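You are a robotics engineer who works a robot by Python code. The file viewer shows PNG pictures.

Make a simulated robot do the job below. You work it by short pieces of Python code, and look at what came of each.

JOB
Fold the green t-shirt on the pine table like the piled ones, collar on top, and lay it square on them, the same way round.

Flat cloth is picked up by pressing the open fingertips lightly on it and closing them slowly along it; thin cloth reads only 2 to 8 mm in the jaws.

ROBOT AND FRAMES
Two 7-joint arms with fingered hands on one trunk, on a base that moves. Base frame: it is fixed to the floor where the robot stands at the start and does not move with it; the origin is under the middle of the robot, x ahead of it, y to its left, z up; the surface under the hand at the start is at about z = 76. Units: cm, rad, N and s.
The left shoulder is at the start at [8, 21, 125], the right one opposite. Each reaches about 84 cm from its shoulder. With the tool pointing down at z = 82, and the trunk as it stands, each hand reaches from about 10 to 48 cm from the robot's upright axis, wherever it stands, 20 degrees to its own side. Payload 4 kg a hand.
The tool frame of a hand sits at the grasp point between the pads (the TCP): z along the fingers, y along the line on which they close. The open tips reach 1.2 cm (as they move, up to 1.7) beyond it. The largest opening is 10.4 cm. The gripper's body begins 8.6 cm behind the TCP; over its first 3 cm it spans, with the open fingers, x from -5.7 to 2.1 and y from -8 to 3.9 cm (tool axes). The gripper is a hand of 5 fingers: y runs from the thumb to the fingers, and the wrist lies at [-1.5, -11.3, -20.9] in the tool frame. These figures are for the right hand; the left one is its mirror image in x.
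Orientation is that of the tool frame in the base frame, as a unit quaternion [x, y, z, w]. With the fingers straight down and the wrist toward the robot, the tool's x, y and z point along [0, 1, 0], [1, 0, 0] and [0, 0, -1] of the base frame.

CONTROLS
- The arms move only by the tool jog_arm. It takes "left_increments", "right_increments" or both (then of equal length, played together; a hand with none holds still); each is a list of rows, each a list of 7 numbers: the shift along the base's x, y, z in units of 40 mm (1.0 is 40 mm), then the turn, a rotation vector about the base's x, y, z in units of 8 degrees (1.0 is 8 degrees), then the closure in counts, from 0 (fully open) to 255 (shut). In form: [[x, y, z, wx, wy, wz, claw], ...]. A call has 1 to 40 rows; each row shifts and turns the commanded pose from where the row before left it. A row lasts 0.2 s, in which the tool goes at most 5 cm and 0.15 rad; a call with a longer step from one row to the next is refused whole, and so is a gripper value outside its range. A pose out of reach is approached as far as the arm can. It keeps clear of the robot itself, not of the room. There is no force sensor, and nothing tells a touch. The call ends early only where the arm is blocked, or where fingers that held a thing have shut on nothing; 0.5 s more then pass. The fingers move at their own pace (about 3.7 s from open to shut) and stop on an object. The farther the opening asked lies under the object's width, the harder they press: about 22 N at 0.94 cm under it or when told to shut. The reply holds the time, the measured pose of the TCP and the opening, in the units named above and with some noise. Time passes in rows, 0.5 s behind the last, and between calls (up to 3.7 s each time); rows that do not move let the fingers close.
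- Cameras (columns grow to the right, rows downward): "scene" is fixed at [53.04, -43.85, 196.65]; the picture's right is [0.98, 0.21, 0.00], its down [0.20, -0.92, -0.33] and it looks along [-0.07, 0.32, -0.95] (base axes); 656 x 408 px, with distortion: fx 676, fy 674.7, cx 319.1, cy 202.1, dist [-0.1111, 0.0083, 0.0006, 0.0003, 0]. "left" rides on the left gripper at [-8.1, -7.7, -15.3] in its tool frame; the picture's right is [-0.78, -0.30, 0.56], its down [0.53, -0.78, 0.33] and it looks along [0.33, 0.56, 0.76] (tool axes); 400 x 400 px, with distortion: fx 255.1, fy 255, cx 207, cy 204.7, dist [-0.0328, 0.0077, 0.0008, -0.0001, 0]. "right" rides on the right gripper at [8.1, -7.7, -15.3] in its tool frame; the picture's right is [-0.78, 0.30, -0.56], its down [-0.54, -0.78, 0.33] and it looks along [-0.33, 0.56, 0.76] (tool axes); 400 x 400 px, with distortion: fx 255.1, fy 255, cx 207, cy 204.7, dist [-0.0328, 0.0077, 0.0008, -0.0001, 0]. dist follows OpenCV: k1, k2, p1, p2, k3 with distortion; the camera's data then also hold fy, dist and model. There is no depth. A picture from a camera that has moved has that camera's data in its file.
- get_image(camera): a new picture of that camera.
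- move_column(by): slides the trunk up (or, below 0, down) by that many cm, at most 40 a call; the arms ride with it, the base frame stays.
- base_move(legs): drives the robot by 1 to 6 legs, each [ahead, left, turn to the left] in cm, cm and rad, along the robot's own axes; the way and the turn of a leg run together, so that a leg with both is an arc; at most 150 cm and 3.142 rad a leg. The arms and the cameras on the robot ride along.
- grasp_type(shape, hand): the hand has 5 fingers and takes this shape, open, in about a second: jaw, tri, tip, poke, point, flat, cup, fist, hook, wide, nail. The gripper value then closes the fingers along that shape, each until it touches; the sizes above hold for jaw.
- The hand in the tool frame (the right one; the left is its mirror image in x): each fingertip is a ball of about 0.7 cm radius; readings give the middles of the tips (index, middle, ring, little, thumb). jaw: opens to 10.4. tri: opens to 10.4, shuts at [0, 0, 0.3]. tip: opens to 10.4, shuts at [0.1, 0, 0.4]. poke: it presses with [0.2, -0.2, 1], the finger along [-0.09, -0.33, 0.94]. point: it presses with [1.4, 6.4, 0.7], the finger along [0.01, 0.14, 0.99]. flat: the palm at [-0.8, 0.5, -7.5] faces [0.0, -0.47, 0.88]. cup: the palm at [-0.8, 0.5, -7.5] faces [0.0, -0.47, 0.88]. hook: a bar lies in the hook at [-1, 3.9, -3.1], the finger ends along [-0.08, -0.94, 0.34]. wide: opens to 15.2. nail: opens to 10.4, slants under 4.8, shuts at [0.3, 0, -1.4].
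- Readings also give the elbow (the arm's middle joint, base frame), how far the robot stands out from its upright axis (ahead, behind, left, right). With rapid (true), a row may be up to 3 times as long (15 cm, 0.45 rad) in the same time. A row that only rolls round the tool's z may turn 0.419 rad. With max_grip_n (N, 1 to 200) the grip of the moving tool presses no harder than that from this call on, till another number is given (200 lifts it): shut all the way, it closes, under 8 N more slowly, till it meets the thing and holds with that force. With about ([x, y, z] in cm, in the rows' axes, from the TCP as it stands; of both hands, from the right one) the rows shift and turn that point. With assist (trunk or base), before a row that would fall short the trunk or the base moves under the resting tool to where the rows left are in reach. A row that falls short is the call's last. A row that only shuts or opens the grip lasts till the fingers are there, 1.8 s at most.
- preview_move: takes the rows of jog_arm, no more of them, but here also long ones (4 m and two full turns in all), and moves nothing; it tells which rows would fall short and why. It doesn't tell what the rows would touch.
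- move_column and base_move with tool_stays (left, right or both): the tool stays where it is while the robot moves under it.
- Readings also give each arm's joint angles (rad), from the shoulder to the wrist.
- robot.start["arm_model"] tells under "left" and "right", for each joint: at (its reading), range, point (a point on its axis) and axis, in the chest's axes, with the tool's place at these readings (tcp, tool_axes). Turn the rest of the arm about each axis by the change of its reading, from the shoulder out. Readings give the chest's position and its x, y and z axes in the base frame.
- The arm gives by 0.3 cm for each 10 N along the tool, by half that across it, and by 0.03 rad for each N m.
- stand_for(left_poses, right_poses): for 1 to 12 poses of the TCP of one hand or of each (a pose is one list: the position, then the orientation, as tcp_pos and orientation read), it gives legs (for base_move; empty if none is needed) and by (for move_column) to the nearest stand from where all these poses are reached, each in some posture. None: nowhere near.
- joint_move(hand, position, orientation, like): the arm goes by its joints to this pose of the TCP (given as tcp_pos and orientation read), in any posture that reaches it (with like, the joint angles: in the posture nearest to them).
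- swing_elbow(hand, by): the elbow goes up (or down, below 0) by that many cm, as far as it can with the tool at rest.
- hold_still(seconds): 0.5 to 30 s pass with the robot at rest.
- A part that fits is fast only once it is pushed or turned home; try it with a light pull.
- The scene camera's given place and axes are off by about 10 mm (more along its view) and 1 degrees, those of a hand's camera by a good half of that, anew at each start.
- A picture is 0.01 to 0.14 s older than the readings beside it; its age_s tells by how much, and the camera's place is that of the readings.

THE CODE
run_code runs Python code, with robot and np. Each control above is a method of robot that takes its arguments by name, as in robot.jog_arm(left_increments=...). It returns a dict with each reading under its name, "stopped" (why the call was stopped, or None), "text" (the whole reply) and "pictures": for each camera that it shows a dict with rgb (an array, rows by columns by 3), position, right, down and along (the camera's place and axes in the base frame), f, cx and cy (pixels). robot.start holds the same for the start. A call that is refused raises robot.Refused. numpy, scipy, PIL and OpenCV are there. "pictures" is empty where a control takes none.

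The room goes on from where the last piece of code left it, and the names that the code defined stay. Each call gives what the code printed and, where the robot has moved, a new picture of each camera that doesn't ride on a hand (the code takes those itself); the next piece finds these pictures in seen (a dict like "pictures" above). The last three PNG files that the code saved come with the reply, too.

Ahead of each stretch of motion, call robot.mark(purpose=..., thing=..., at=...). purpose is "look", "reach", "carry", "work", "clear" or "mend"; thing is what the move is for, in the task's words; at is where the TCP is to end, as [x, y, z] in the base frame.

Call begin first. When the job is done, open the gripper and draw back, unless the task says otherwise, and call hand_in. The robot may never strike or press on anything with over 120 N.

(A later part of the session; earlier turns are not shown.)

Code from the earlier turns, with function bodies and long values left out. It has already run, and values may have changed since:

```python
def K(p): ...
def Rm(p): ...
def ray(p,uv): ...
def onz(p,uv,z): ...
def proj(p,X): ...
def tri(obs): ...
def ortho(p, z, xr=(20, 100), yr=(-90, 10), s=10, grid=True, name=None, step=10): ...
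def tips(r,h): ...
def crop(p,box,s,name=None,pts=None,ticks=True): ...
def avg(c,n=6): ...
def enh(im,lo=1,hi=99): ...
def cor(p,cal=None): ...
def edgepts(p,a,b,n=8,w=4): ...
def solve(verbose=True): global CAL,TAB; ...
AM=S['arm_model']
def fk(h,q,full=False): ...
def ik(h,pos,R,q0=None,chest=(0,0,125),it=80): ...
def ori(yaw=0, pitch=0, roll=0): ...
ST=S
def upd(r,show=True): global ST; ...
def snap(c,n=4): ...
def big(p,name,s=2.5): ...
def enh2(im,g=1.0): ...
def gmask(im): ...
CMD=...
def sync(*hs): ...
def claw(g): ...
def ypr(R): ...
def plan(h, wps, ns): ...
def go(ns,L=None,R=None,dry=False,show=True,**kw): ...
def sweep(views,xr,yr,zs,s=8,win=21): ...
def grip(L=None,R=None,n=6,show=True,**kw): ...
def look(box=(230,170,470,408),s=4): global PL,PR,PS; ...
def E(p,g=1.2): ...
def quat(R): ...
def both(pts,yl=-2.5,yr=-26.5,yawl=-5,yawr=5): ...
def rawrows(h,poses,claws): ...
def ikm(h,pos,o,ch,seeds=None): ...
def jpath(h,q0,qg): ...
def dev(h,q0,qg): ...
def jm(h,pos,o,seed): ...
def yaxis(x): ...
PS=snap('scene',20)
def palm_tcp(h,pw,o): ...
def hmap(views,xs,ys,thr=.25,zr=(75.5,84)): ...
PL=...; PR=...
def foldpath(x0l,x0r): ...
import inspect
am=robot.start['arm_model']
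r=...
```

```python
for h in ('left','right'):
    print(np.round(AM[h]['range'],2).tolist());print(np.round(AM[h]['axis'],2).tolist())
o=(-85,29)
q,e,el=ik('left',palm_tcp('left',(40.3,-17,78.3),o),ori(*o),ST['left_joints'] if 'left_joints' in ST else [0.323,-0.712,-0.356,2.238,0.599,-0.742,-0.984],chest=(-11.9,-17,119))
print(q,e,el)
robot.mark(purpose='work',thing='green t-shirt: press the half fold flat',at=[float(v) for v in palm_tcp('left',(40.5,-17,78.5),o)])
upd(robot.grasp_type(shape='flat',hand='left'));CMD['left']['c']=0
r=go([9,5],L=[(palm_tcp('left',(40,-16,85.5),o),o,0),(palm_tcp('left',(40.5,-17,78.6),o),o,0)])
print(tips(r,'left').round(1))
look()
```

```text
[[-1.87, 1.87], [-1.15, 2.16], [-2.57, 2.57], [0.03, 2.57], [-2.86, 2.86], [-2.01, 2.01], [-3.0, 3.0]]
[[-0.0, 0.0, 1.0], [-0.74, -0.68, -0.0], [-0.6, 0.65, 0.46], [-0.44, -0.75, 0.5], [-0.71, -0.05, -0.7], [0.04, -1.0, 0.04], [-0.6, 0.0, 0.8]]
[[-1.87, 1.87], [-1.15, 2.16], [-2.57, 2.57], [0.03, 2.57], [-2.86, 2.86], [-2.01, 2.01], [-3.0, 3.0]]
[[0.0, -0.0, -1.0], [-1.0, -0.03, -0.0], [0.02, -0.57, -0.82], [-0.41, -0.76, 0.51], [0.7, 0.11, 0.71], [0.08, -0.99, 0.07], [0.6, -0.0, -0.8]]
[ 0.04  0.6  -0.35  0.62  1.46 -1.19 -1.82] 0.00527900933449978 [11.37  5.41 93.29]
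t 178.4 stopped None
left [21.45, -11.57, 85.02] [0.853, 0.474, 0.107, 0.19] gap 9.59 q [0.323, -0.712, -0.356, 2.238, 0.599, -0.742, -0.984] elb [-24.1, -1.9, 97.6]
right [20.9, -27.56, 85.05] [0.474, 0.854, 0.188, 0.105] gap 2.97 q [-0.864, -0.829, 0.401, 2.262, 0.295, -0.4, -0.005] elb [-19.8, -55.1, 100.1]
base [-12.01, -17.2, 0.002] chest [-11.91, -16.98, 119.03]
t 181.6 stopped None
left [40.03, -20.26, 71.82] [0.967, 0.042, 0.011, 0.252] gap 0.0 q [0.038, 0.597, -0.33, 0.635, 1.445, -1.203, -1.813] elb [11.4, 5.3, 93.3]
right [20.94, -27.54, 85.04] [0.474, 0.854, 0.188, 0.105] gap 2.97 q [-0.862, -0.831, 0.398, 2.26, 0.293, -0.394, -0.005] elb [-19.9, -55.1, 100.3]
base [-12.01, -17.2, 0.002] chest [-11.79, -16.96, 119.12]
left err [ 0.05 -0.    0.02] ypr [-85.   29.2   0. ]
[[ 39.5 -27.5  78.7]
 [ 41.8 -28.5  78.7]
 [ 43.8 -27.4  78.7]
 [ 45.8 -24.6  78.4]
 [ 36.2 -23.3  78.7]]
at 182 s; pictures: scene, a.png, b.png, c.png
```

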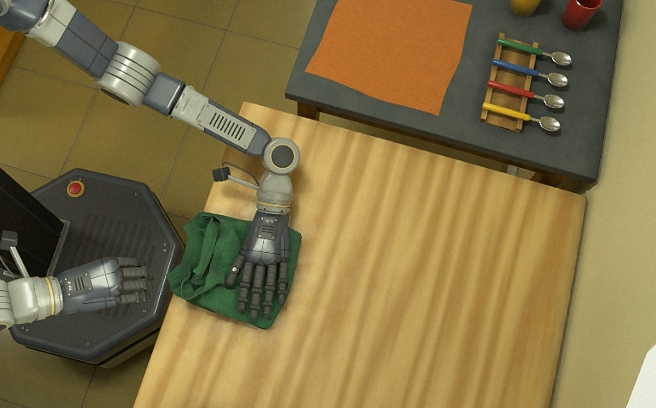

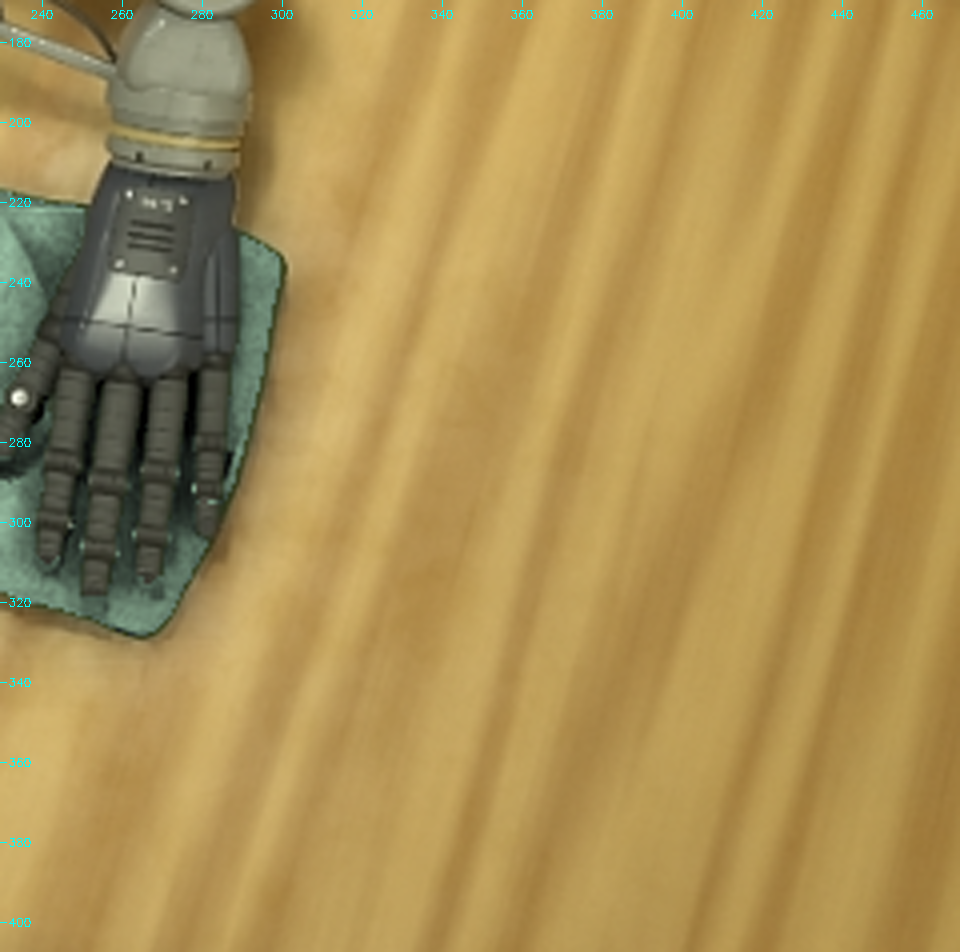

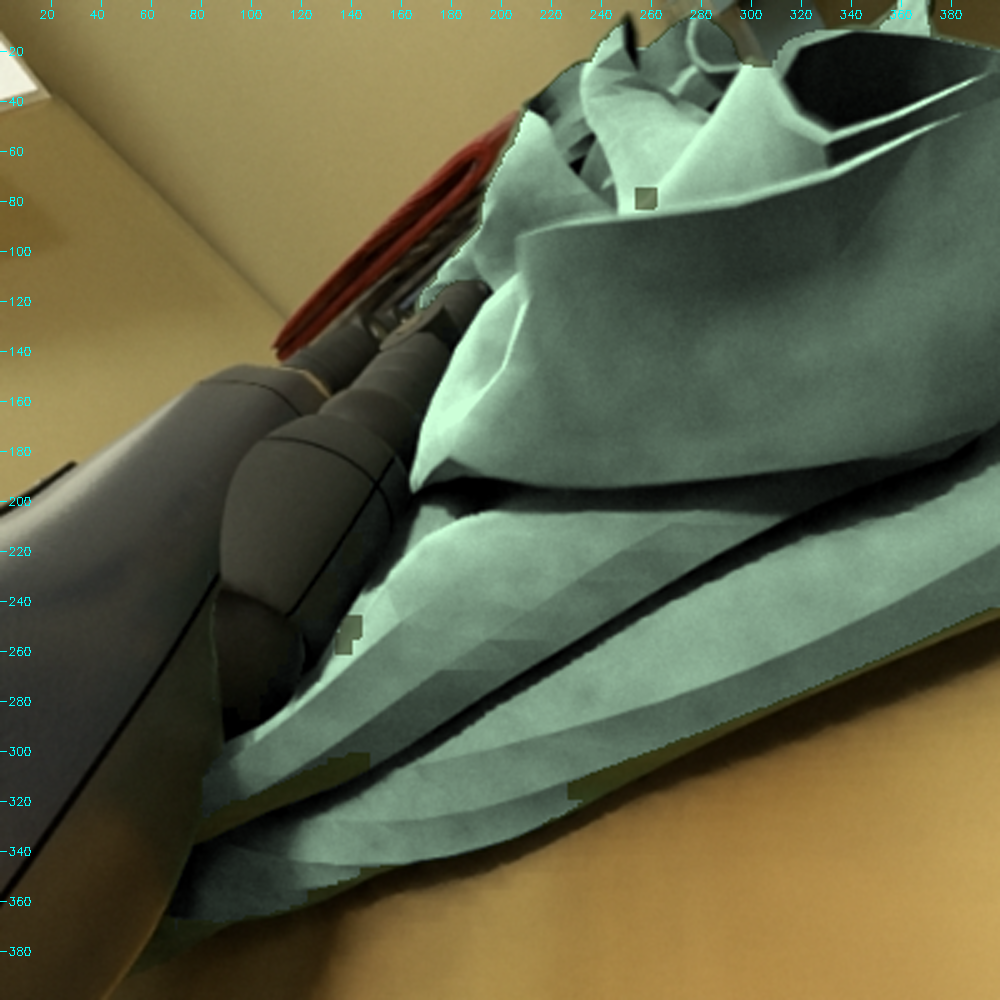

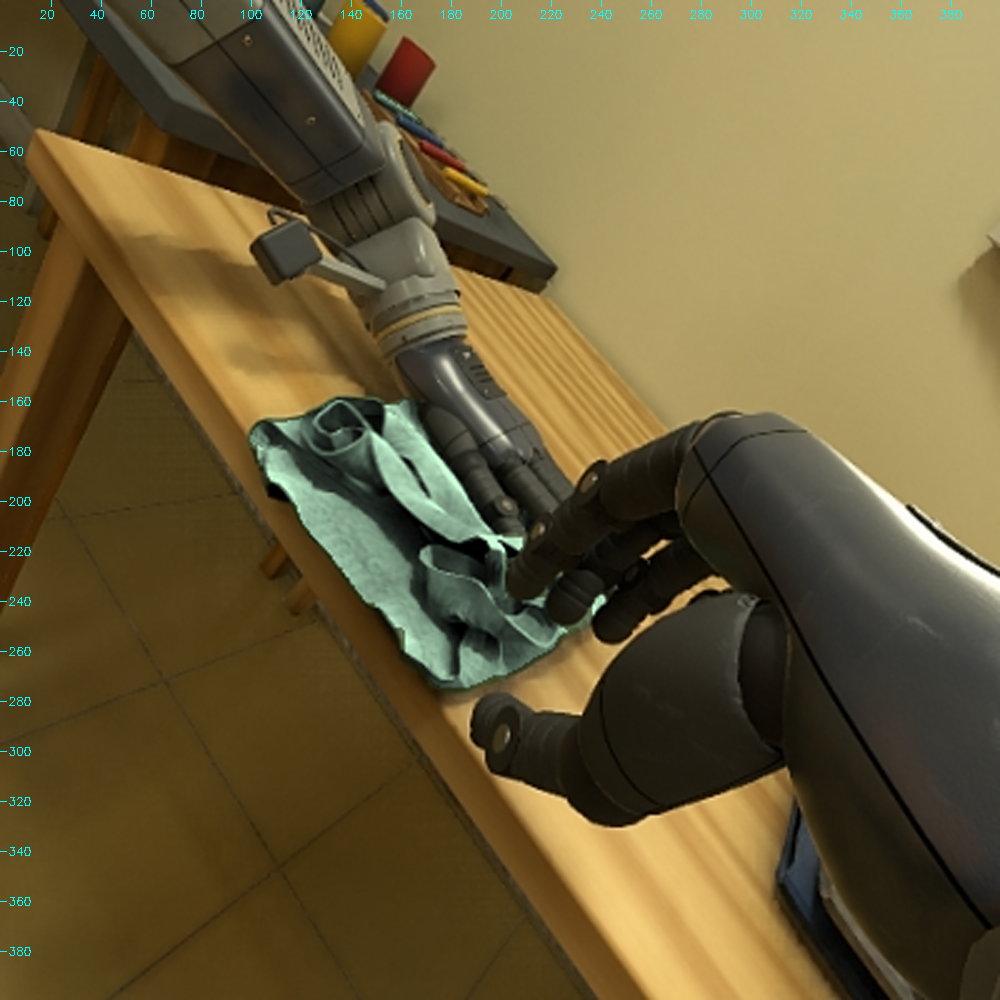

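```python
def tip_tcp(h,tipw,o,off=(1.1,5.55,.55)):
    s=1 if h=='left' else -1
    return np.array(tipw,float)-ori(*o)@np.array([s*off[0],off[1],off[2]])
oL=(-85,29);oR=(8,4);c=claw(9.6)
print(c)
W=[(tip_tcp('right',(30,-26,84.5),(14,8)),(14,8),c),(tip_tcp('right',(32.8,-25.4,82.8),oR),oR,c)]
robot.mark(purpose='work',thing='green t-shirt: smooth the hem toward the shoulders',at=[float(v) for v in W[-1][0]])
r=go([4,3],L=[(palm_tcp('left',(40.5,-17,78.1),oL),oL,0),(palm_tcp('left',(40.5,-17,77.9),oL),oL,0)],R=W)
print(tips(r,'left').round(1));print(tips(r,'right').round(1));print(r['right_fingertips'])
look((150,170,350,370),5)
```

```text
19.61538461538463
t 184.1 stopped None
left [40.08, -20.31, 71.4] [0.967, 0.042, 0.01, 0.252] gap 9.59 q [0.03, 0.606, -0.325, 0.607, 1.45, -1.197, -1.831] elb [11.6, 5.1, 93.4]
right [27.05, -25.16, 83.02] [0.655, 0.755, 0.027, 0.023] gap 9.35 q [-0.625, -0.141, 0.134, 2.107, -0.222, -1.288, 0.342] elb [-9.2, -41.3, 89.7]
base [-12.01, -17.2, 0.0] chest [-11.79, -16.91, 119.12]
left err [ 0.1  -0.05  0.3 ] ypr [-85.   29.2  -0.1]
right err [-0.08 -0.07  0.06] ypr [8.1 4.1 0. ]
[[ 39.6 -27.6  78.3]
 [ 41.9 -28.5  78.3]
 [ 43.9 -27.4  78.3]
 [ 46.  -24.6  78.1]
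 [ 36.3 -23.4  78.3]]
[[ 32.4 -23.9  83. ]
 [ 32.6 -25.4  83. ]
 [ 32.9 -27.1  83.4]
 [ 32.9 -28.6  85.2]
 [ 21.6 -25.9  82.4]]
[[0.53, 5.47, 0.37], [-1.07, 5.48, 0.44], [-2.75, 5.5, -0.03], [-4.26, 5.47, -1.78], [0.01, -5.58, 0.27]]
at 185 s; pictures: scene, a.png, b.png, c.png
```

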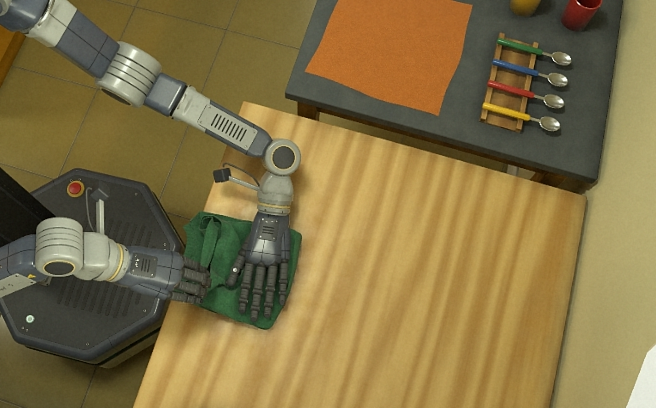

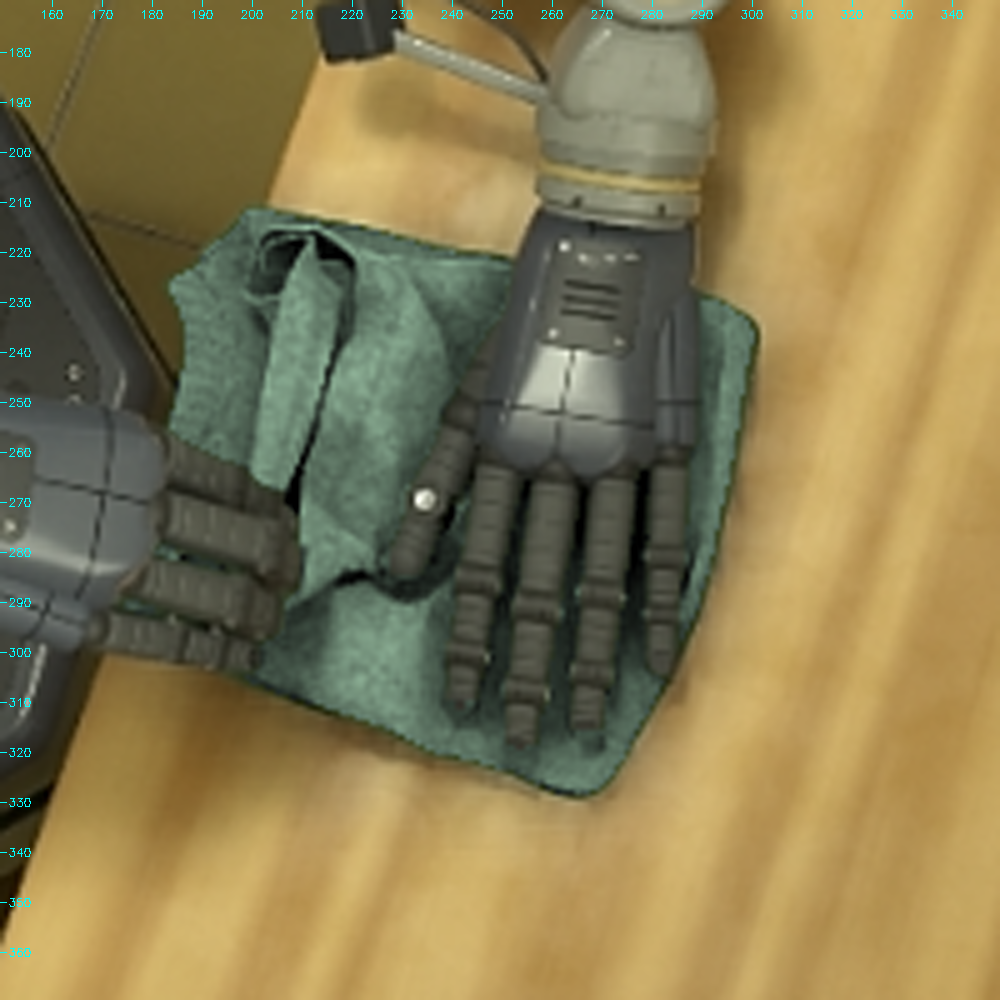

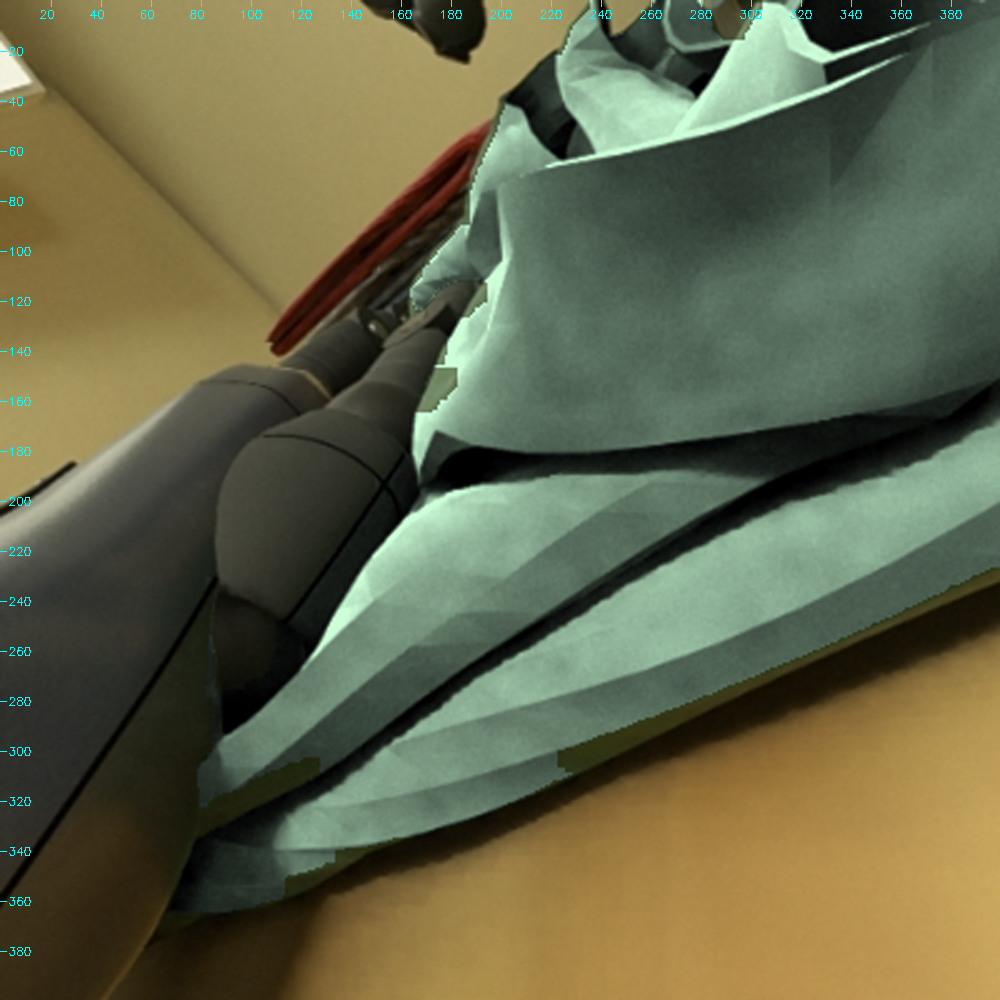

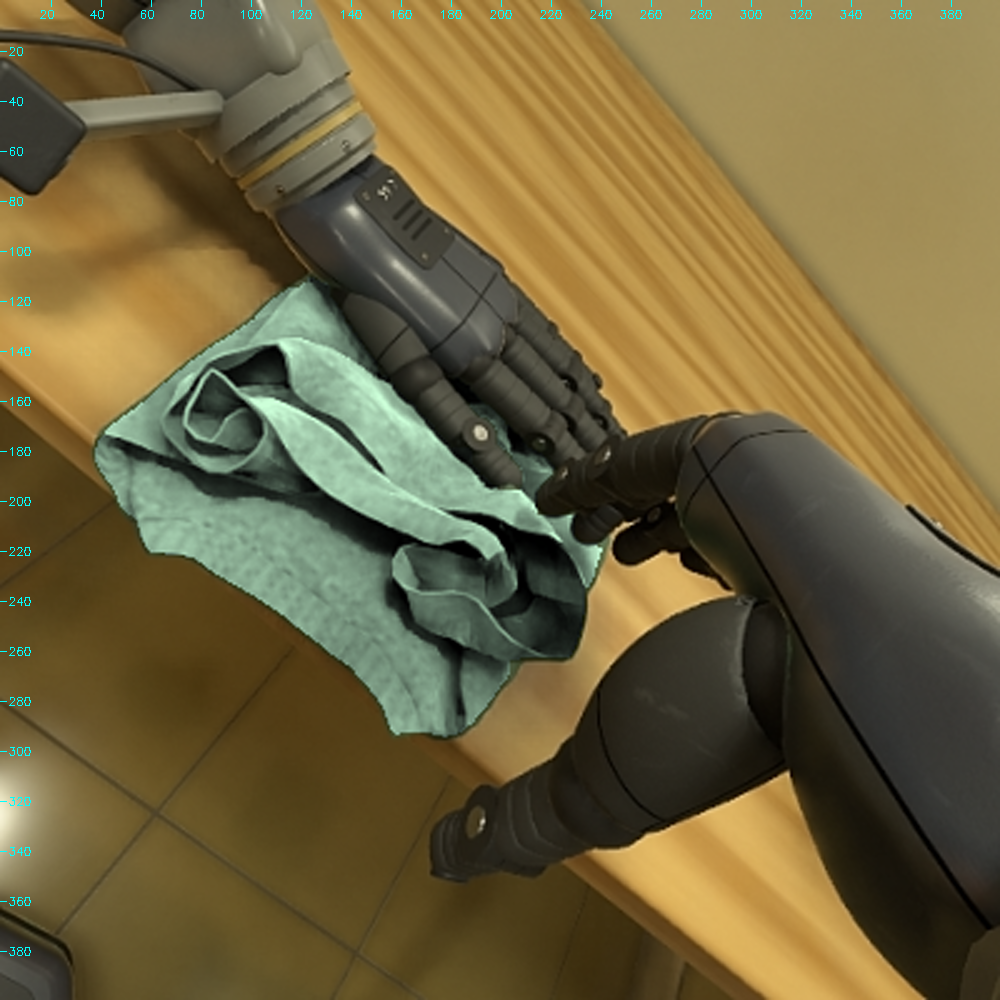

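```python
T=lambda p,o=oR:(tip_tcp('right',p,o,(1.07,5.48,.44)),o,c)
oR=(8,2)
W=[T((33.8,-25.4,80.5),oR),T((33.0,-25.4,78.3),oR),T((29.5,-25.7,78.0),oR),T((25.2,-26.2,77.8),oR),T((25.5,-22,83.5),oR),T((33,-14.8,83.8),oR)]
r=go([2,2,4,4,3,4],R=W)
print(tips(r,'right').round(1))
look((150,170,350,370),5)
```

```text
t 192.0 stopped None
left [40.02, -20.26, 71.33] [0.967, 0.041, 0.011, 0.251] gap 0.0 q [0.03, 0.604, -0.326, 0.613, 1.449, -1.197, -1.829] elb [11.5, 5.1, 93.3]
right [27.36, -14.53, 84.07] [0.655, 0.755, 0.013, 0.013] gap 9.33 q [-0.702, 0.145, -0.117, 1.902, -0.393, -1.491, 0.595] elb [-2.1, -36.6, 89.1]
base [-12.01, -17.2, 0.002] chest [-11.81, -16.87, 119.06]
right err [-0.05 -0.03  0.02] ypr [ 8.1  2.1 -0.1]
[[ 32.7 -13.2  83.9]
 [ 32.9 -14.8  83.8]
 [ 33.2 -16.5  84.3]
 [ 33.3 -18.   86.1]
 [ 21.8 -15.3  83.6]]
at 192 s; pictures: scene, a.png, b.png, c.png
```

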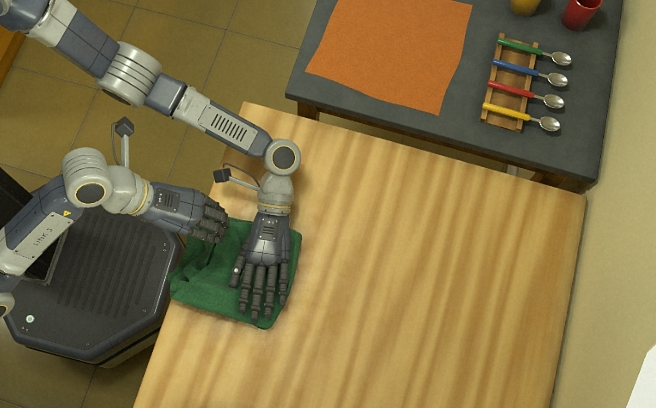

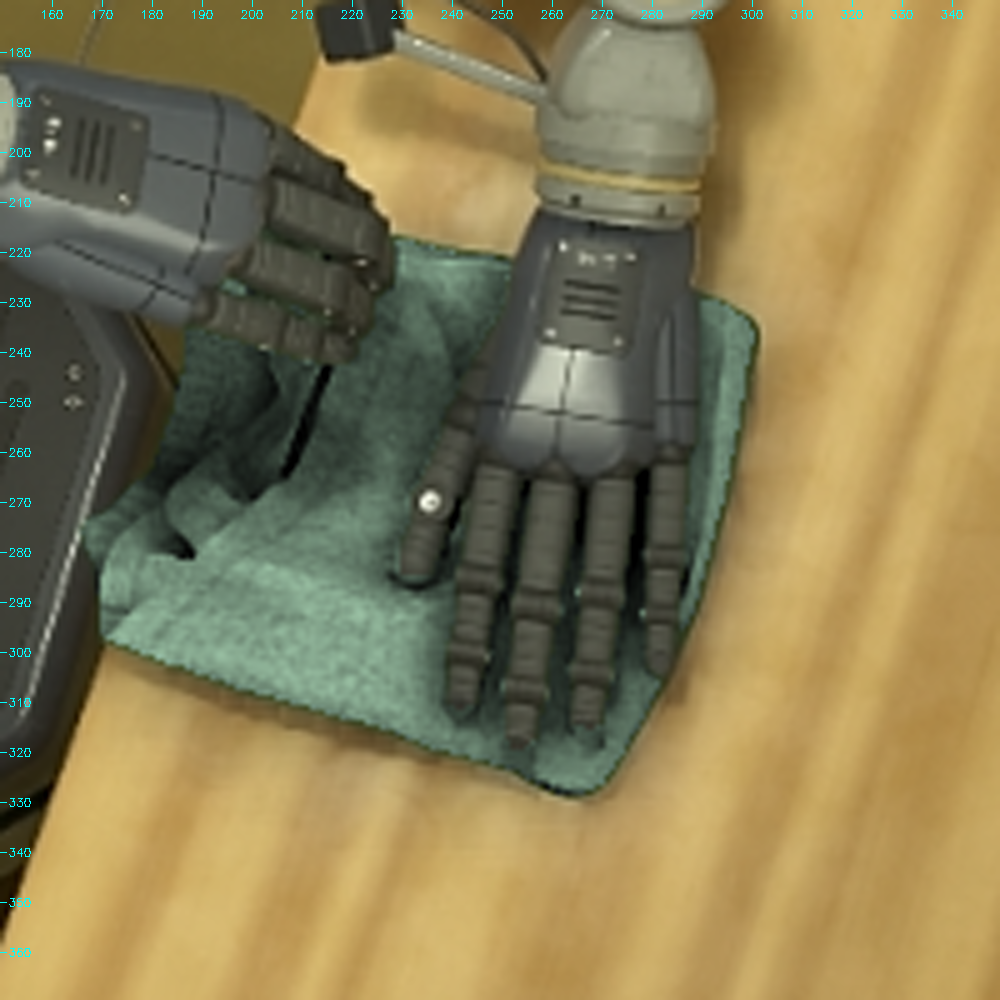

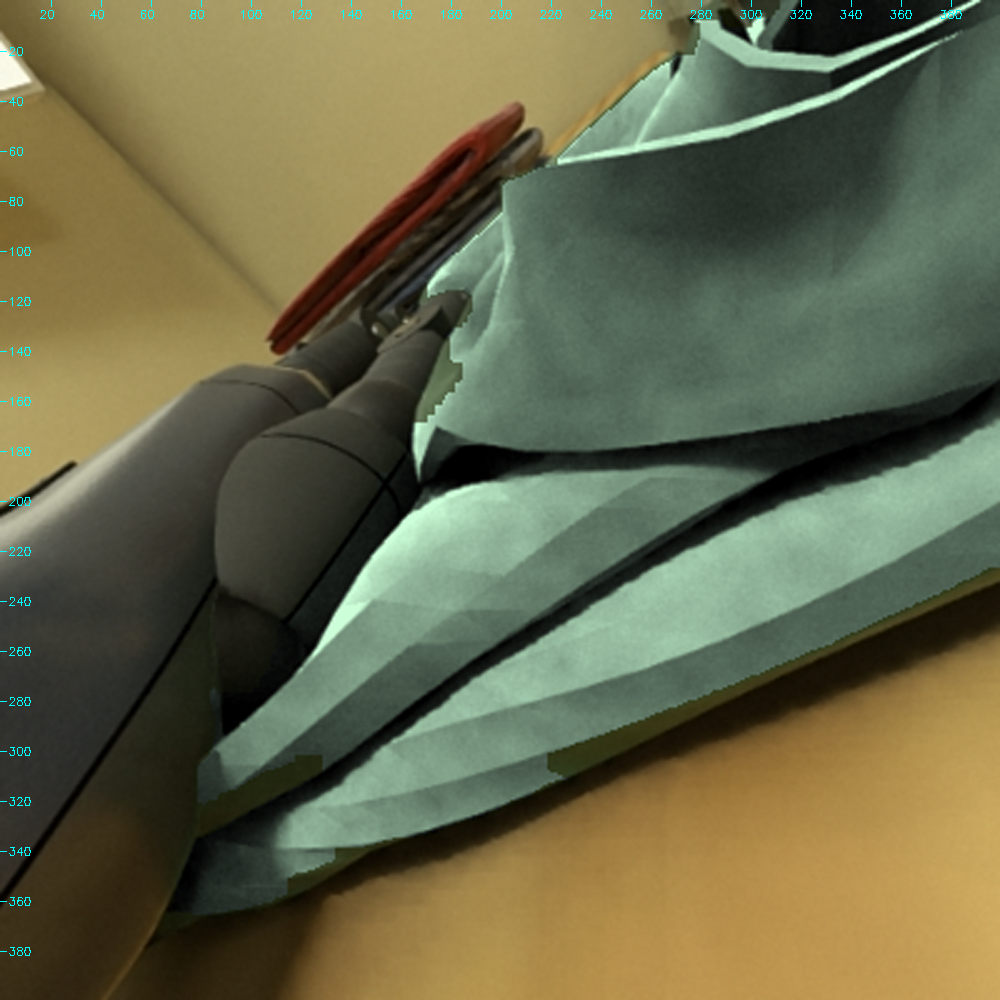

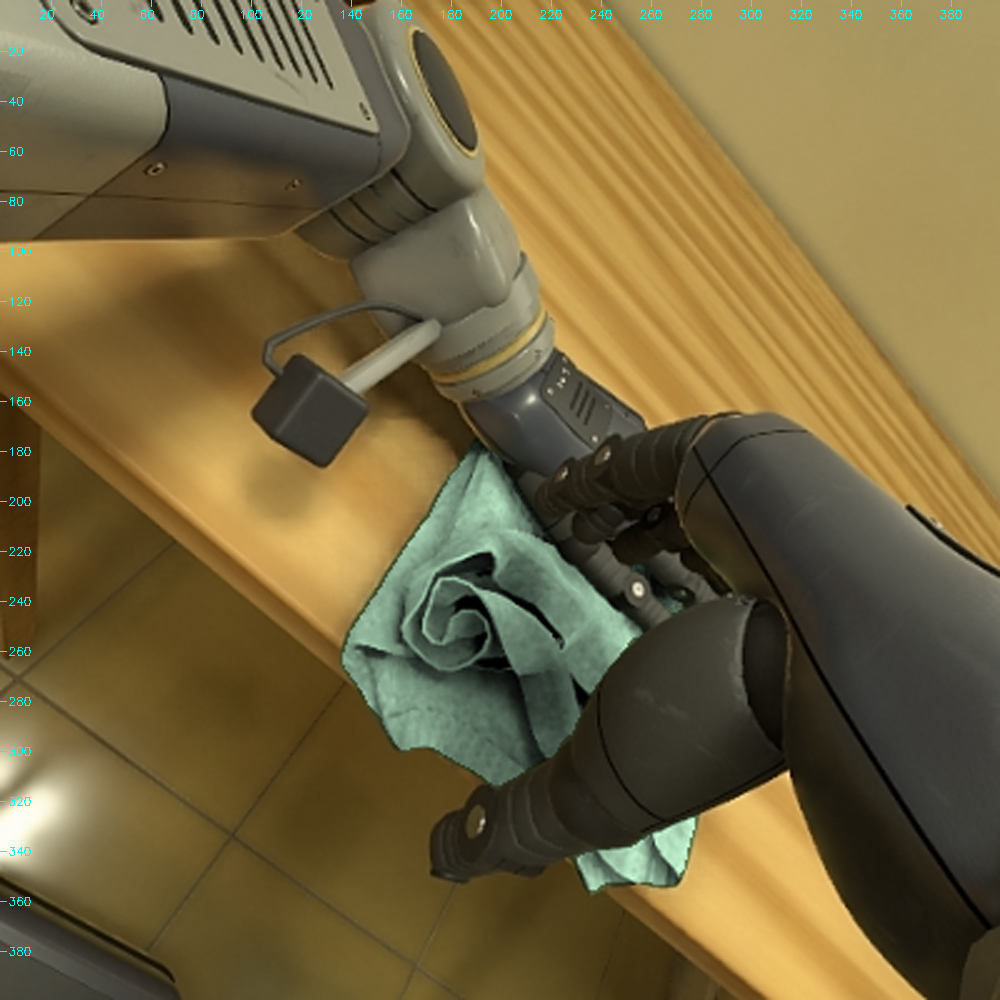

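```python
W=[T((34.2,-14.5,80.8),oR),T((33.4,-14.3,78.3),oR),T((29.8,-13.8,78.0),oR),T((25.6,-13.2,77.8),oR),T((22.5,-17,82),oR),(np.array([17,-26,84]),(25,25),c)]
r=go([2,2,4,4,2,4],R=W)
look((150,170,350,370),5)
ortho(cor(E(PS)),77.3,(15,60),(-42,2),s=20,step=5,name='a.png')
```

```text
right rows 18 max step 3.55 cm 9.72 deg
Traceback (most recent call last):
  File "code86", line 2, in <module>
    r=go([2,2,4,4,2,4],R=W)
  File "code10", line 36, in go
    r=robot.jog_arm(**a,**kw);upd(r,show)
Refused: row 16 steps farther than a row can; nothing moved
at 192 s; pictures: scene
```

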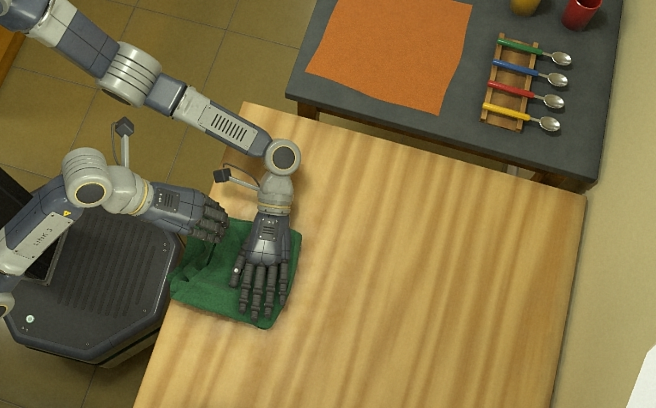

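```python
W=[T((34.2,-14.5,80.8),oR),T((33.4,-14.3,78.3),oR),T((29.8,-13.8,78.0),oR),T((25.6,-13.2,77.8),oR),T((22.5,-16,81),(11,7)),(np.array([15.5,-28,81]),(26,30),claw(7))]
r=go([2,2,4,4,2,6],R=W)
look((150,170,350,370),5)
ortho(cor(E(PS)),77.3,(15,60),(-42,2),s=20,step=5,name='a.png')
```

```text
t 197.4 stopped None
left [40.03, -20.28, 71.33] [0.967, 0.042, 0.01, 0.251] gap 0.0 q [0.028, 0.607, -0.325, 0.602, 1.45, -1.197, -1.834] elb [11.6, 5.1, 93.4]
right [15.45, -28.04, 81.12] [0.511, 0.82, 0.22, 0.139] gap 7.3 q [-0.803, -1.023, 0.068, 2.128, -1.689, -0.264, 1.869] elb [-22.7, -56.9, 105.2]
base [-12.01, -17.2, 0.002] chest [-11.88, -16.94, 119.13]
right err [-0.05 -0.04  0.12] ypr [26.2 30.1 -0.2]
at 198 s; pictures: scene, b.png, c.png, a.png
```

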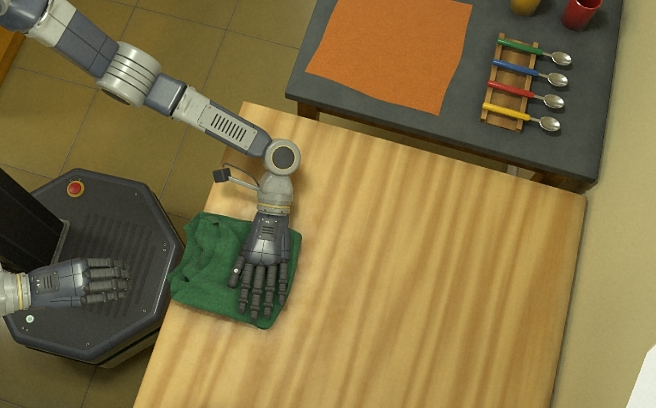

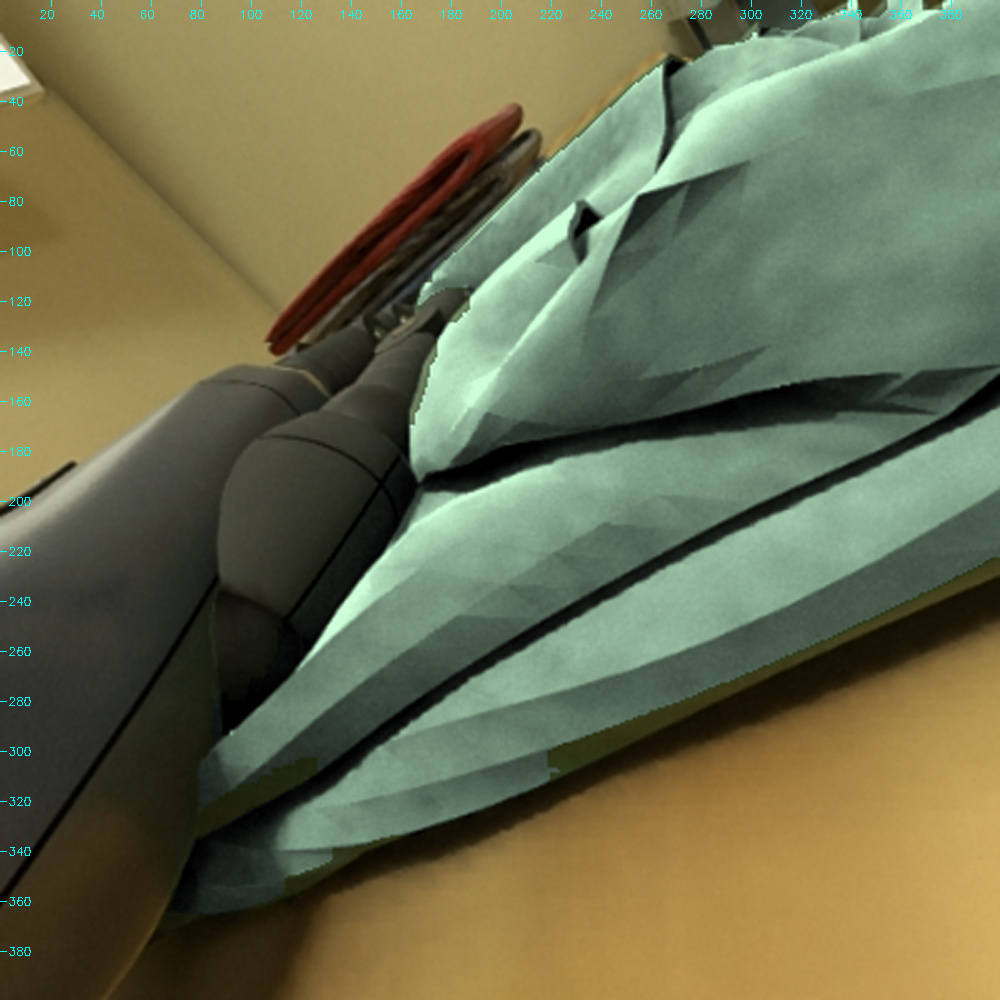

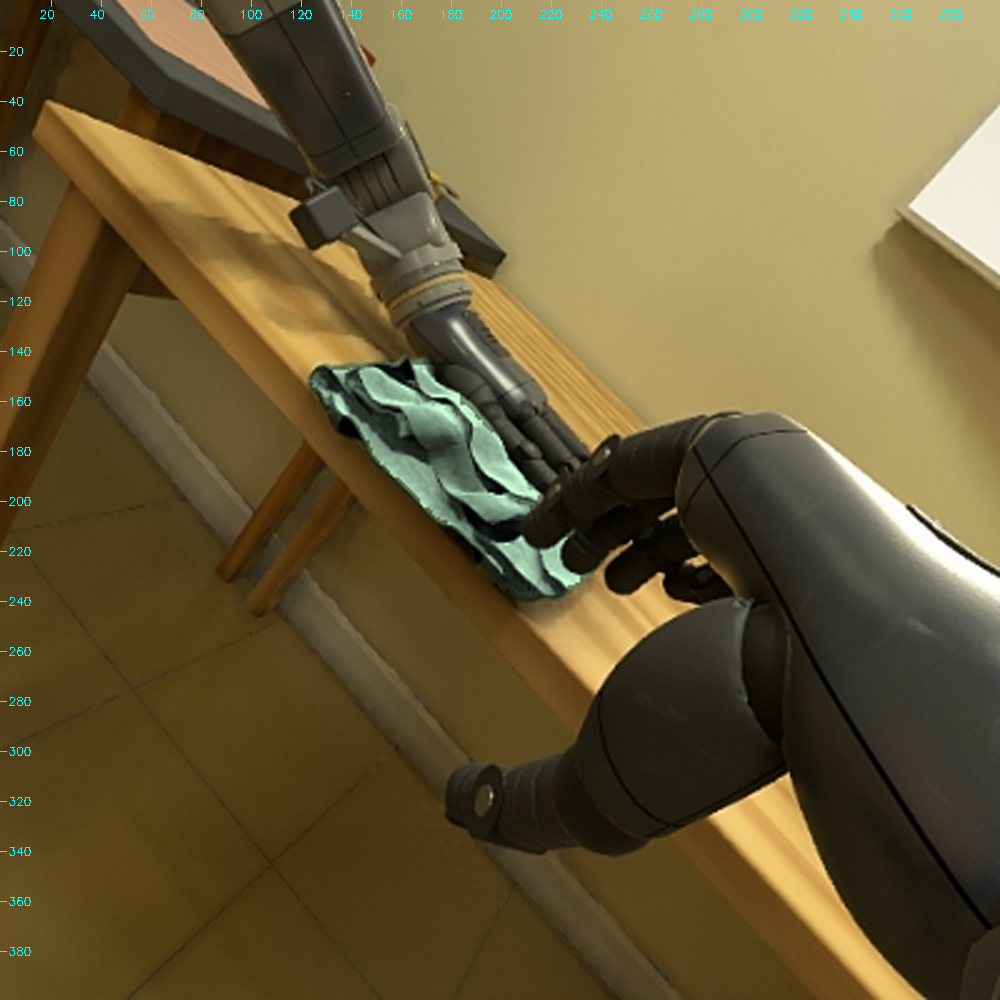

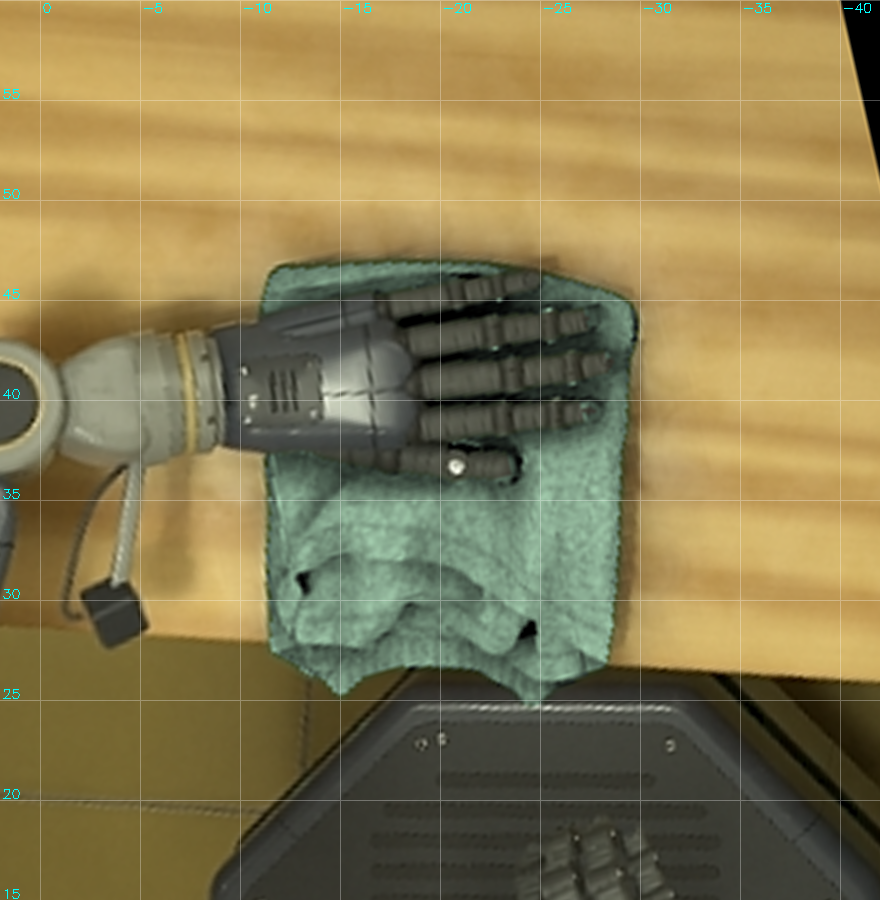

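```python
print([k for k in ST.keys()])
def qn(h): 
    for k in (h+'_joints',h+'_joint_angles',h+'_q'):
        if k in ST: return np.array(ST[k])
print(qn('left'),qn('right'))
rng=np.random.default_rng(0)
def fam(h,pos,o,chest,n=60):
    lo,hi=np.array(AM[h]['range']).T;S=[]
    for i in range(n):
        q,e,el=ik(h,pos,ori(*o),rng.uniform(lo,hi)*.7,chest=chest)
        if e<.1 and q[5]<0 and abs(q[4])<1.6: S.append((el[2],q,el))
    S.sort(key=lambda t:t[0]);return S
np.set_printoptions(precision=2,suppress=True,linewidth=200)
for cz in (119,109):
  for pitch in (40,52):
    for h,pos,yaw in (('right',(24.7,-25.7,77),28),('left',(25.5,-13.5,77),-28)):
        S=fam(h,pos,(yaw,pitch),(-11.9,-17,cz))
        print(cz,pitch,h,len(S))
        for s in S[::max(1,len(S)//4)][:5]: print('    ',s[1],s[2].round(0))
```

```text
['stopped', 'text', 't', 'left_tcp_pos', 'left_orientation', 'left_finger_gap', 'left_shape', 'left_fingertips', 'left_joint angles', 'left_elbow', 'right_tcp_pos', 'right_orientation', 'right_finger_gap', 'right_shape', 'right_fingertips', 'right_joint angles', 'right_elbow', "right joints allow a turn about the tool's z of", 'trunk travel left (down, up)', 'robot x, y, heading', 'stands out', 'chest position', 'chest axes', 'pictures']
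None None
119 40 right 5
     [ 0.43 -0.62 -0.17  1.78  1.58 -0.72 -1.93] [-22. -30.  96.]
     [ 0.52 -0.63 -0.2   1.77  1.54 -0.77 -1.93] [-21. -29.  96.]
     [ 0.74 -0.66 -0.27  1.77  1.44 -0.91 -1.95] [-19. -25.  97.]
     [ 1.09 -0.73 -0.34  1.78  1.28 -1.14 -2.  ] [-15. -19.  98.]
     [ 1.18 -0.75 -0.35  1.77  1.23 -1.2  -2.02] [-13. -18.  98.]
119 40 left 2
     [ 0.8  -0.73 -0.45  1.75  1.4  -0.78 -2.02] [-19. -11.  98.]
     [ 1.01 -0.8  -0.47  1.75  1.3  -0.93 -2.06] [-17. -15.  99.]
119 52 right 1
     [ 1.57 -0.77 -0.32  1.59  1.22 -1.61 -2.27] [ -5. -16.  99.]
119 52 left 1
     [ 1.43 -0.85 -0.37  1.57  1.3  -1.42 -2.35] [ -8. -19. 101.]
109 40 right 35
     [-0.17 -0.67  0.05  2.14  1.24 -0.39 -1.27] [-24. -41.  87.]
     [ 0.44 -0.7  -0.21  2.14  1.23 -0.75 -1.5 ] [-23. -29.  87.]
     [-0.67 -0.72  0.26  2.14  0.61 -0.11 -0.44] [-21. -51.  88.]
     [-0.82 -0.75  0.32  2.14 -0.43 -0.09  0.67] [-19. -53.  88.]
     [ 1.34 -0.94 -0.46  2.14  1.01 -1.37 -1.84] [-11. -13.  93.]
code6:26: RuntimeWarning: divide by zero encountered in scalar divide
  dq*=min(1,.3/np.abs(dq).max());q=np.clip(q+dq,lo,hi)
109 40 left 25
     [-0.52 -0.57  0.01  2.1  -0.1  -0.2   0.1 ] [-20.  13.  85.]
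     [-0.28 -0.57 -0.12  2.1   0.44 -0.22 -0.52] [-21.   9.  85.]
     [-0.92 -0.59  0.22  2.1  -0.78 -0.3   0.93] [-16.  18.  85.]
     [ 0.2  -0.64 -0.35  2.1   0.96 -0.41 -1.23] [-23.   1.  86.]
     [ 1.32 -1.11 -0.55  2.1   0.93 -1.22 -1.97] [-12. -22.  97.]
109 52 right 3
     [ 0.89 -0.78 -0.28  1.98  1.51 -1.13 -1.93] [-19. -21.  89.]
     [ 1.34 -0.89 -0.35  1.99  1.29 -1.48 -1.99] [-10. -14.  92.]
     [-1.8  -1.04  0.35  1.98 -1.58 -1.03  2.24] [  1. -64.  96.]
109 52 left 4
     [-1.79 -0.83  0.43  1.96 -1.5  -0.92  2.02] [ 0. 27. 90.]
     [ 0.89 -0.86 -0.45  1.96  1.47 -0.98 -2.04] [-20. -14.  91.]
     [ 1.19 -0.98 -0.45  1.96  1.31 -1.24 -2.1 ] [-15. -20.  94.]
     [ 1.37 -1.05 -0.43  1.96  1.21 -1.4  -2.15] [-10. -22.  96.]
at 198 s; pictures: none, as the robot has not moved
```

```python
print(ST['trunk travel left (down, up)'],ST['stands out'])
qn=lambda h:np.array(ST[h+'_joint angles'])
import warnings;warnings.filterwarnings('ignore')
for cz in (106,102,98):
  for pitch in (45,52):
    for h,pos,yaw in (('right',(24.7,-25.7,77),28),('left',(25.5,-13.5,77),-28)):
        out=[]
        for seed in ([-0.2,-0.7,0,2.2,0,-.3,0],[-0.5,-0.7,0.1,2.2,0,-.3,0],[-.8,-0.7,0.2,2.2,0,-.3,0]):
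            q,e,el=ik(h,pos,ori(yaw,pitch),seed,chest=(-11.9,-17,cz));out.append(f'{q} e{e:.1f}')
        print(cz,pitch,h,*out,el.round(0))
```

```text
[-56.6, 27.4] [59.0, 27.0, 28.0, 48.0]
106 45 right [-0.72 -0.76  0.29  2.18  0.23 -0.01 -0.02] e0.0 [-0.73 -0.77  0.29  2.18  0.18 -0.01  0.02] e0.0 [-0.73 -0.77  0.29  2.18  0.11 -0.01  0.1 ] e0.0 [-21. -52.  86.]
106 45 left [-0.46 -0.59 -0.02  2.15  0.04 -0.13 -0.05] e0.0 [-0.48 -0.59 -0.01  2.15 -0.02 -0.13  0.01] e0.0 [-0.5  -0.59  0.    2.15 -0.08 -0.13  0.08] e0.0 [-20.  13.  82.]
106 52 right [-0.72 -0.78  0.26  2.09  0.18  0.22  0.01] e0.0 [-0.71 -0.78  0.26  2.09  0.14  0.22  0.05] e0.0 [-0.69 -0.77  0.25  2.09  0.09  0.22  0.09] e0.0 [-22. -52.  86.]
106 52 left [-0.48 -0.62 -0.01  2.06  0.02  0.11 -0.03] e0.0 [-0.48 -0.62 -0.01  2.06 -0.02  0.11  0.01] e0.0 [-0.47 -0.62 -0.02  2.06 -0.06  0.11  0.05] e0.0 [-21.  13.  83.]
102 45 right [-0.73 -0.76  0.33  2.31  0.26 -0.14 -0.03] e0.0 [-0.74 -0.77  0.34  2.31  0.21 -0.14  0.03] e0.0 [-0.75 -0.77  0.34  2.31  0.14 -0.14  0.1 ] e0.0 [-21. -53.  82.]
102 45 left [-0.44 -0.57 -0.04  2.27  0.04 -0.28 -0.06] e0.0 [-0.49 -0.57 -0.01  2.27 -0.02 -0.27  0.01] e0.0 [-0.53 -0.57  0.02  2.27 -0.09 -0.28  0.1 ] e0.0 [-20.  13.  78.]
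102 52 right [-0.72 -0.8   0.29  2.23  0.21  0.1  -0.  ] e0.0 [-0.72 -0.8   0.29  2.23  0.17  0.1   0.04] e0.0 [-0.71 -0.8   0.29  2.23  0.11  0.1   0.1 ] e0.0 [-22. -52.  82.]
102 52 left [-0.47 -0.62 -0.02  2.2   0.04 -0.03 -0.05] e0.0 [-0.48 -0.62 -0.01  2.2  -0.02 -0.03  0.01] e0.0 [-0.49 -0.62 -0.01  2.2  -0.07 -0.03  0.06] e0.0 [-21.  13.  79.]
98 45 right [-0.73 -0.73  0.39  2.43  0.32 -0.31 -0.05] e0.0 [-0.76 -0.74  0.41  2.43  0.25 -0.3   0.03] e0.0 [-0.8  -0.75  0.43  2.43  0.18 -0.29  0.11] e0.0 [-20. -53.  77.]
98 45 left [-0.41 -0.51 -0.06  2.39  0.04 -0.45 -0.07] e0.0 [-0.5  -0.51 -0.    2.39 -0.02 -0.45  0.02] e0.0 [-0.58 -0.51  0.05  2.39 -0.09 -0.45  0.11] e0.0 [-18.  13.  73.]
98 52 right [-0.73 -0.8   0.34  2.36  0.25 -0.04 -0.01] e0.0 [-0.73 -0.8   0.34  2.36  0.21 -0.04  0.04] e0.0 [-0.74 -0.8   0.35  2.36  0.14 -0.04  0.11] e0.0 [-21. -53.  78.]
98 52 left [-0.45 -0.59 -0.03  2.32  0.04 -0.18 -0.06] e0.0 [-0.48 -0.59 -0.01  2.32 -0.02 -0.18  0.01] e0.0 [-0.5  -0.59  0.    2.32 -0.08 -0.18  0.08] e0.0 [-20.  13.  74.]
at 198 s; pictures: none, as the robot has not moved
```

```python
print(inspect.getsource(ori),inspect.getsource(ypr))
for ro in (25,-25):
    R=ori(0,45,ro);print(ro,R.round(2).tolist(),'camR',(R@[8.1,-7.7,-15.3]).round(1),'wristR',(R@[-1.5,-11.3,-20.9]).round(1))
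```

```text
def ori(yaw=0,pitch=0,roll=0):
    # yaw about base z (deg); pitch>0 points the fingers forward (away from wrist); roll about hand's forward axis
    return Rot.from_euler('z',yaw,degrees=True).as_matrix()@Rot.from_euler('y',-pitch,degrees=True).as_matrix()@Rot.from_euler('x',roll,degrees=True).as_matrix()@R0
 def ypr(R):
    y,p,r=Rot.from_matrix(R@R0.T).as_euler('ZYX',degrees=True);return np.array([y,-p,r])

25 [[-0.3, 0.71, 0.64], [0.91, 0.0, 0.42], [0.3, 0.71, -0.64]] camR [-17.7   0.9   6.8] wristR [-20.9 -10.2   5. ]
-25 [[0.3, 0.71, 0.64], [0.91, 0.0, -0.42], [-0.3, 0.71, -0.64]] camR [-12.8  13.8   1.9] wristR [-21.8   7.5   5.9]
at 198 s; pictures: none, as the robot has not moved
```

```python
stages=[('pinch',(25,0,77.3),45,(-11.9,-17,101),-19.9),('pinch50',(25,0,77.3),50,(-11.9,-17,99),-19.9),('lift',(30,0,90),25,(-11.9,-17,101),-19.9),('hang',(31,0,105),8,(-11.9,-17,119),-19.9),
('touch',(37,0,101),0,(-6,-53,122),-55.6),('mid',(47,0,93),-18,(-6,-53,122),-55.6),('lay',(52.6,0,84.5),-30,(-6,-53,122),-55.6),('lay40',(52.6,0,84.5),-42,(-6,-53,122),-55.6),('lay40b',(52.6,0,84.5),-42,(0,-53,128),-55.6),('lay50b',(52.6,0,84.5),-52,(2,-53,130),-55.6)]
for h,s in (('right',1),('left',-1)):
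    q=[-0.7,-0.7,0.3,2.2,0,-.3,0] if h=='right' else [-0.5,-0.6,0,2.2,0,-.3,0]
    for nm,p,pi,ch,yc in stages:
        q,e,el=ik(h,(p[0],yc-s*5.6,p[2]),ori(0,pi,25*s),q,chest=ch);print(h,nm,q,round(e,1),el.round(0))
```

```text
right pinch [-0.38 -0.74  0.06  2.31  0.13 -0.09  0.22] 0.0 [-24. -46.  80.]
right pinch50 [-0.38 -0.75  0.05  2.32  0.11 -0.    0.2 ] 0.0 [-25. -46.  78.]
right lift [-0.35  0.4   0.23  2.46  0.19 -1.71  0.28] 0.0 [  5. -34.  73.]
right hang [-0.21  0.55  0.12  2.27  0.24 -1.97  0.39] 0.0 [ 10. -35.  92.]
right touch [-0.23  0.37  0.14  2.18  0.25 -1.83  0.38] 0.0 [ 10. -72.  93.]
right mid [-0.17  0.62  0.16  1.51  0.25 -1.74  0.32] 0.0 [ 17. -71.  97.]
right lay [-0.12  0.83  0.16  0.87  0.23 -1.53  0.25] 0.0 [ 22. -71. 100.]
right lay40 [-0.09  1.03  0.16  0.5   0.21 -1.57  0.28] 0.0 [ 26. -71. 105.]
right lay40b [-0.12  0.74  0.17  0.81  0.23 -1.58  0.28] 0.0 [ 26. -71. 105.]
right lay50b [-0.1   0.82  0.17  0.58  0.22 -1.6   0.29] 0.0 [ 30. -71. 108.]
left pinch [-0.01 -0.68 -0.42  2.26 -0.14 -0.14  0.18] 0.0 [-24.   5.  79.]
left pinch50 [-0.02 -0.69 -0.42  2.27 -0.16 -0.05  0.17] 0.0 [-25.   5.  77.]
left lift [ 0.24  0.56 -0.78  2.4   0.08 -1.66  0.82] 0.0 [10.  9. 75.]
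left hang [ 0.2   0.68 -0.64  2.22  0.35 -1.84  0.9 ] 0.0 [13.  9. 95.]
left touch [ 0.27  0.49 -0.69  2.14  0.33 -1.72  0.81] 0.0 [ 14. -27.  95.]
left mid [ 0.2   0.71 -0.6   1.48  0.57 -1.57  0.73] 0.0 [ 20. -27.  98.]
left lay [ 0.07  0.9  -0.55  0.83  0.7  -1.38  0.56] 0.0 [ 24. -29. 102.]
left lay40 [-0.03  1.08 -0.52  0.45  0.8  -1.44  0.49] 0.0 [ 27. -32. 106.]
left lay40b [ 0.06  0.81 -0.56  0.77  0.74 -1.43  0.56] 0.0 [ 28. -30. 106.]
left lay50b [-0.01  0.88 -0.54  0.53  0.81 -1.47  0.52] 0.0 [ 32. -31. 110.]
at 198 s; pictures: none, as the robot has not moved
```

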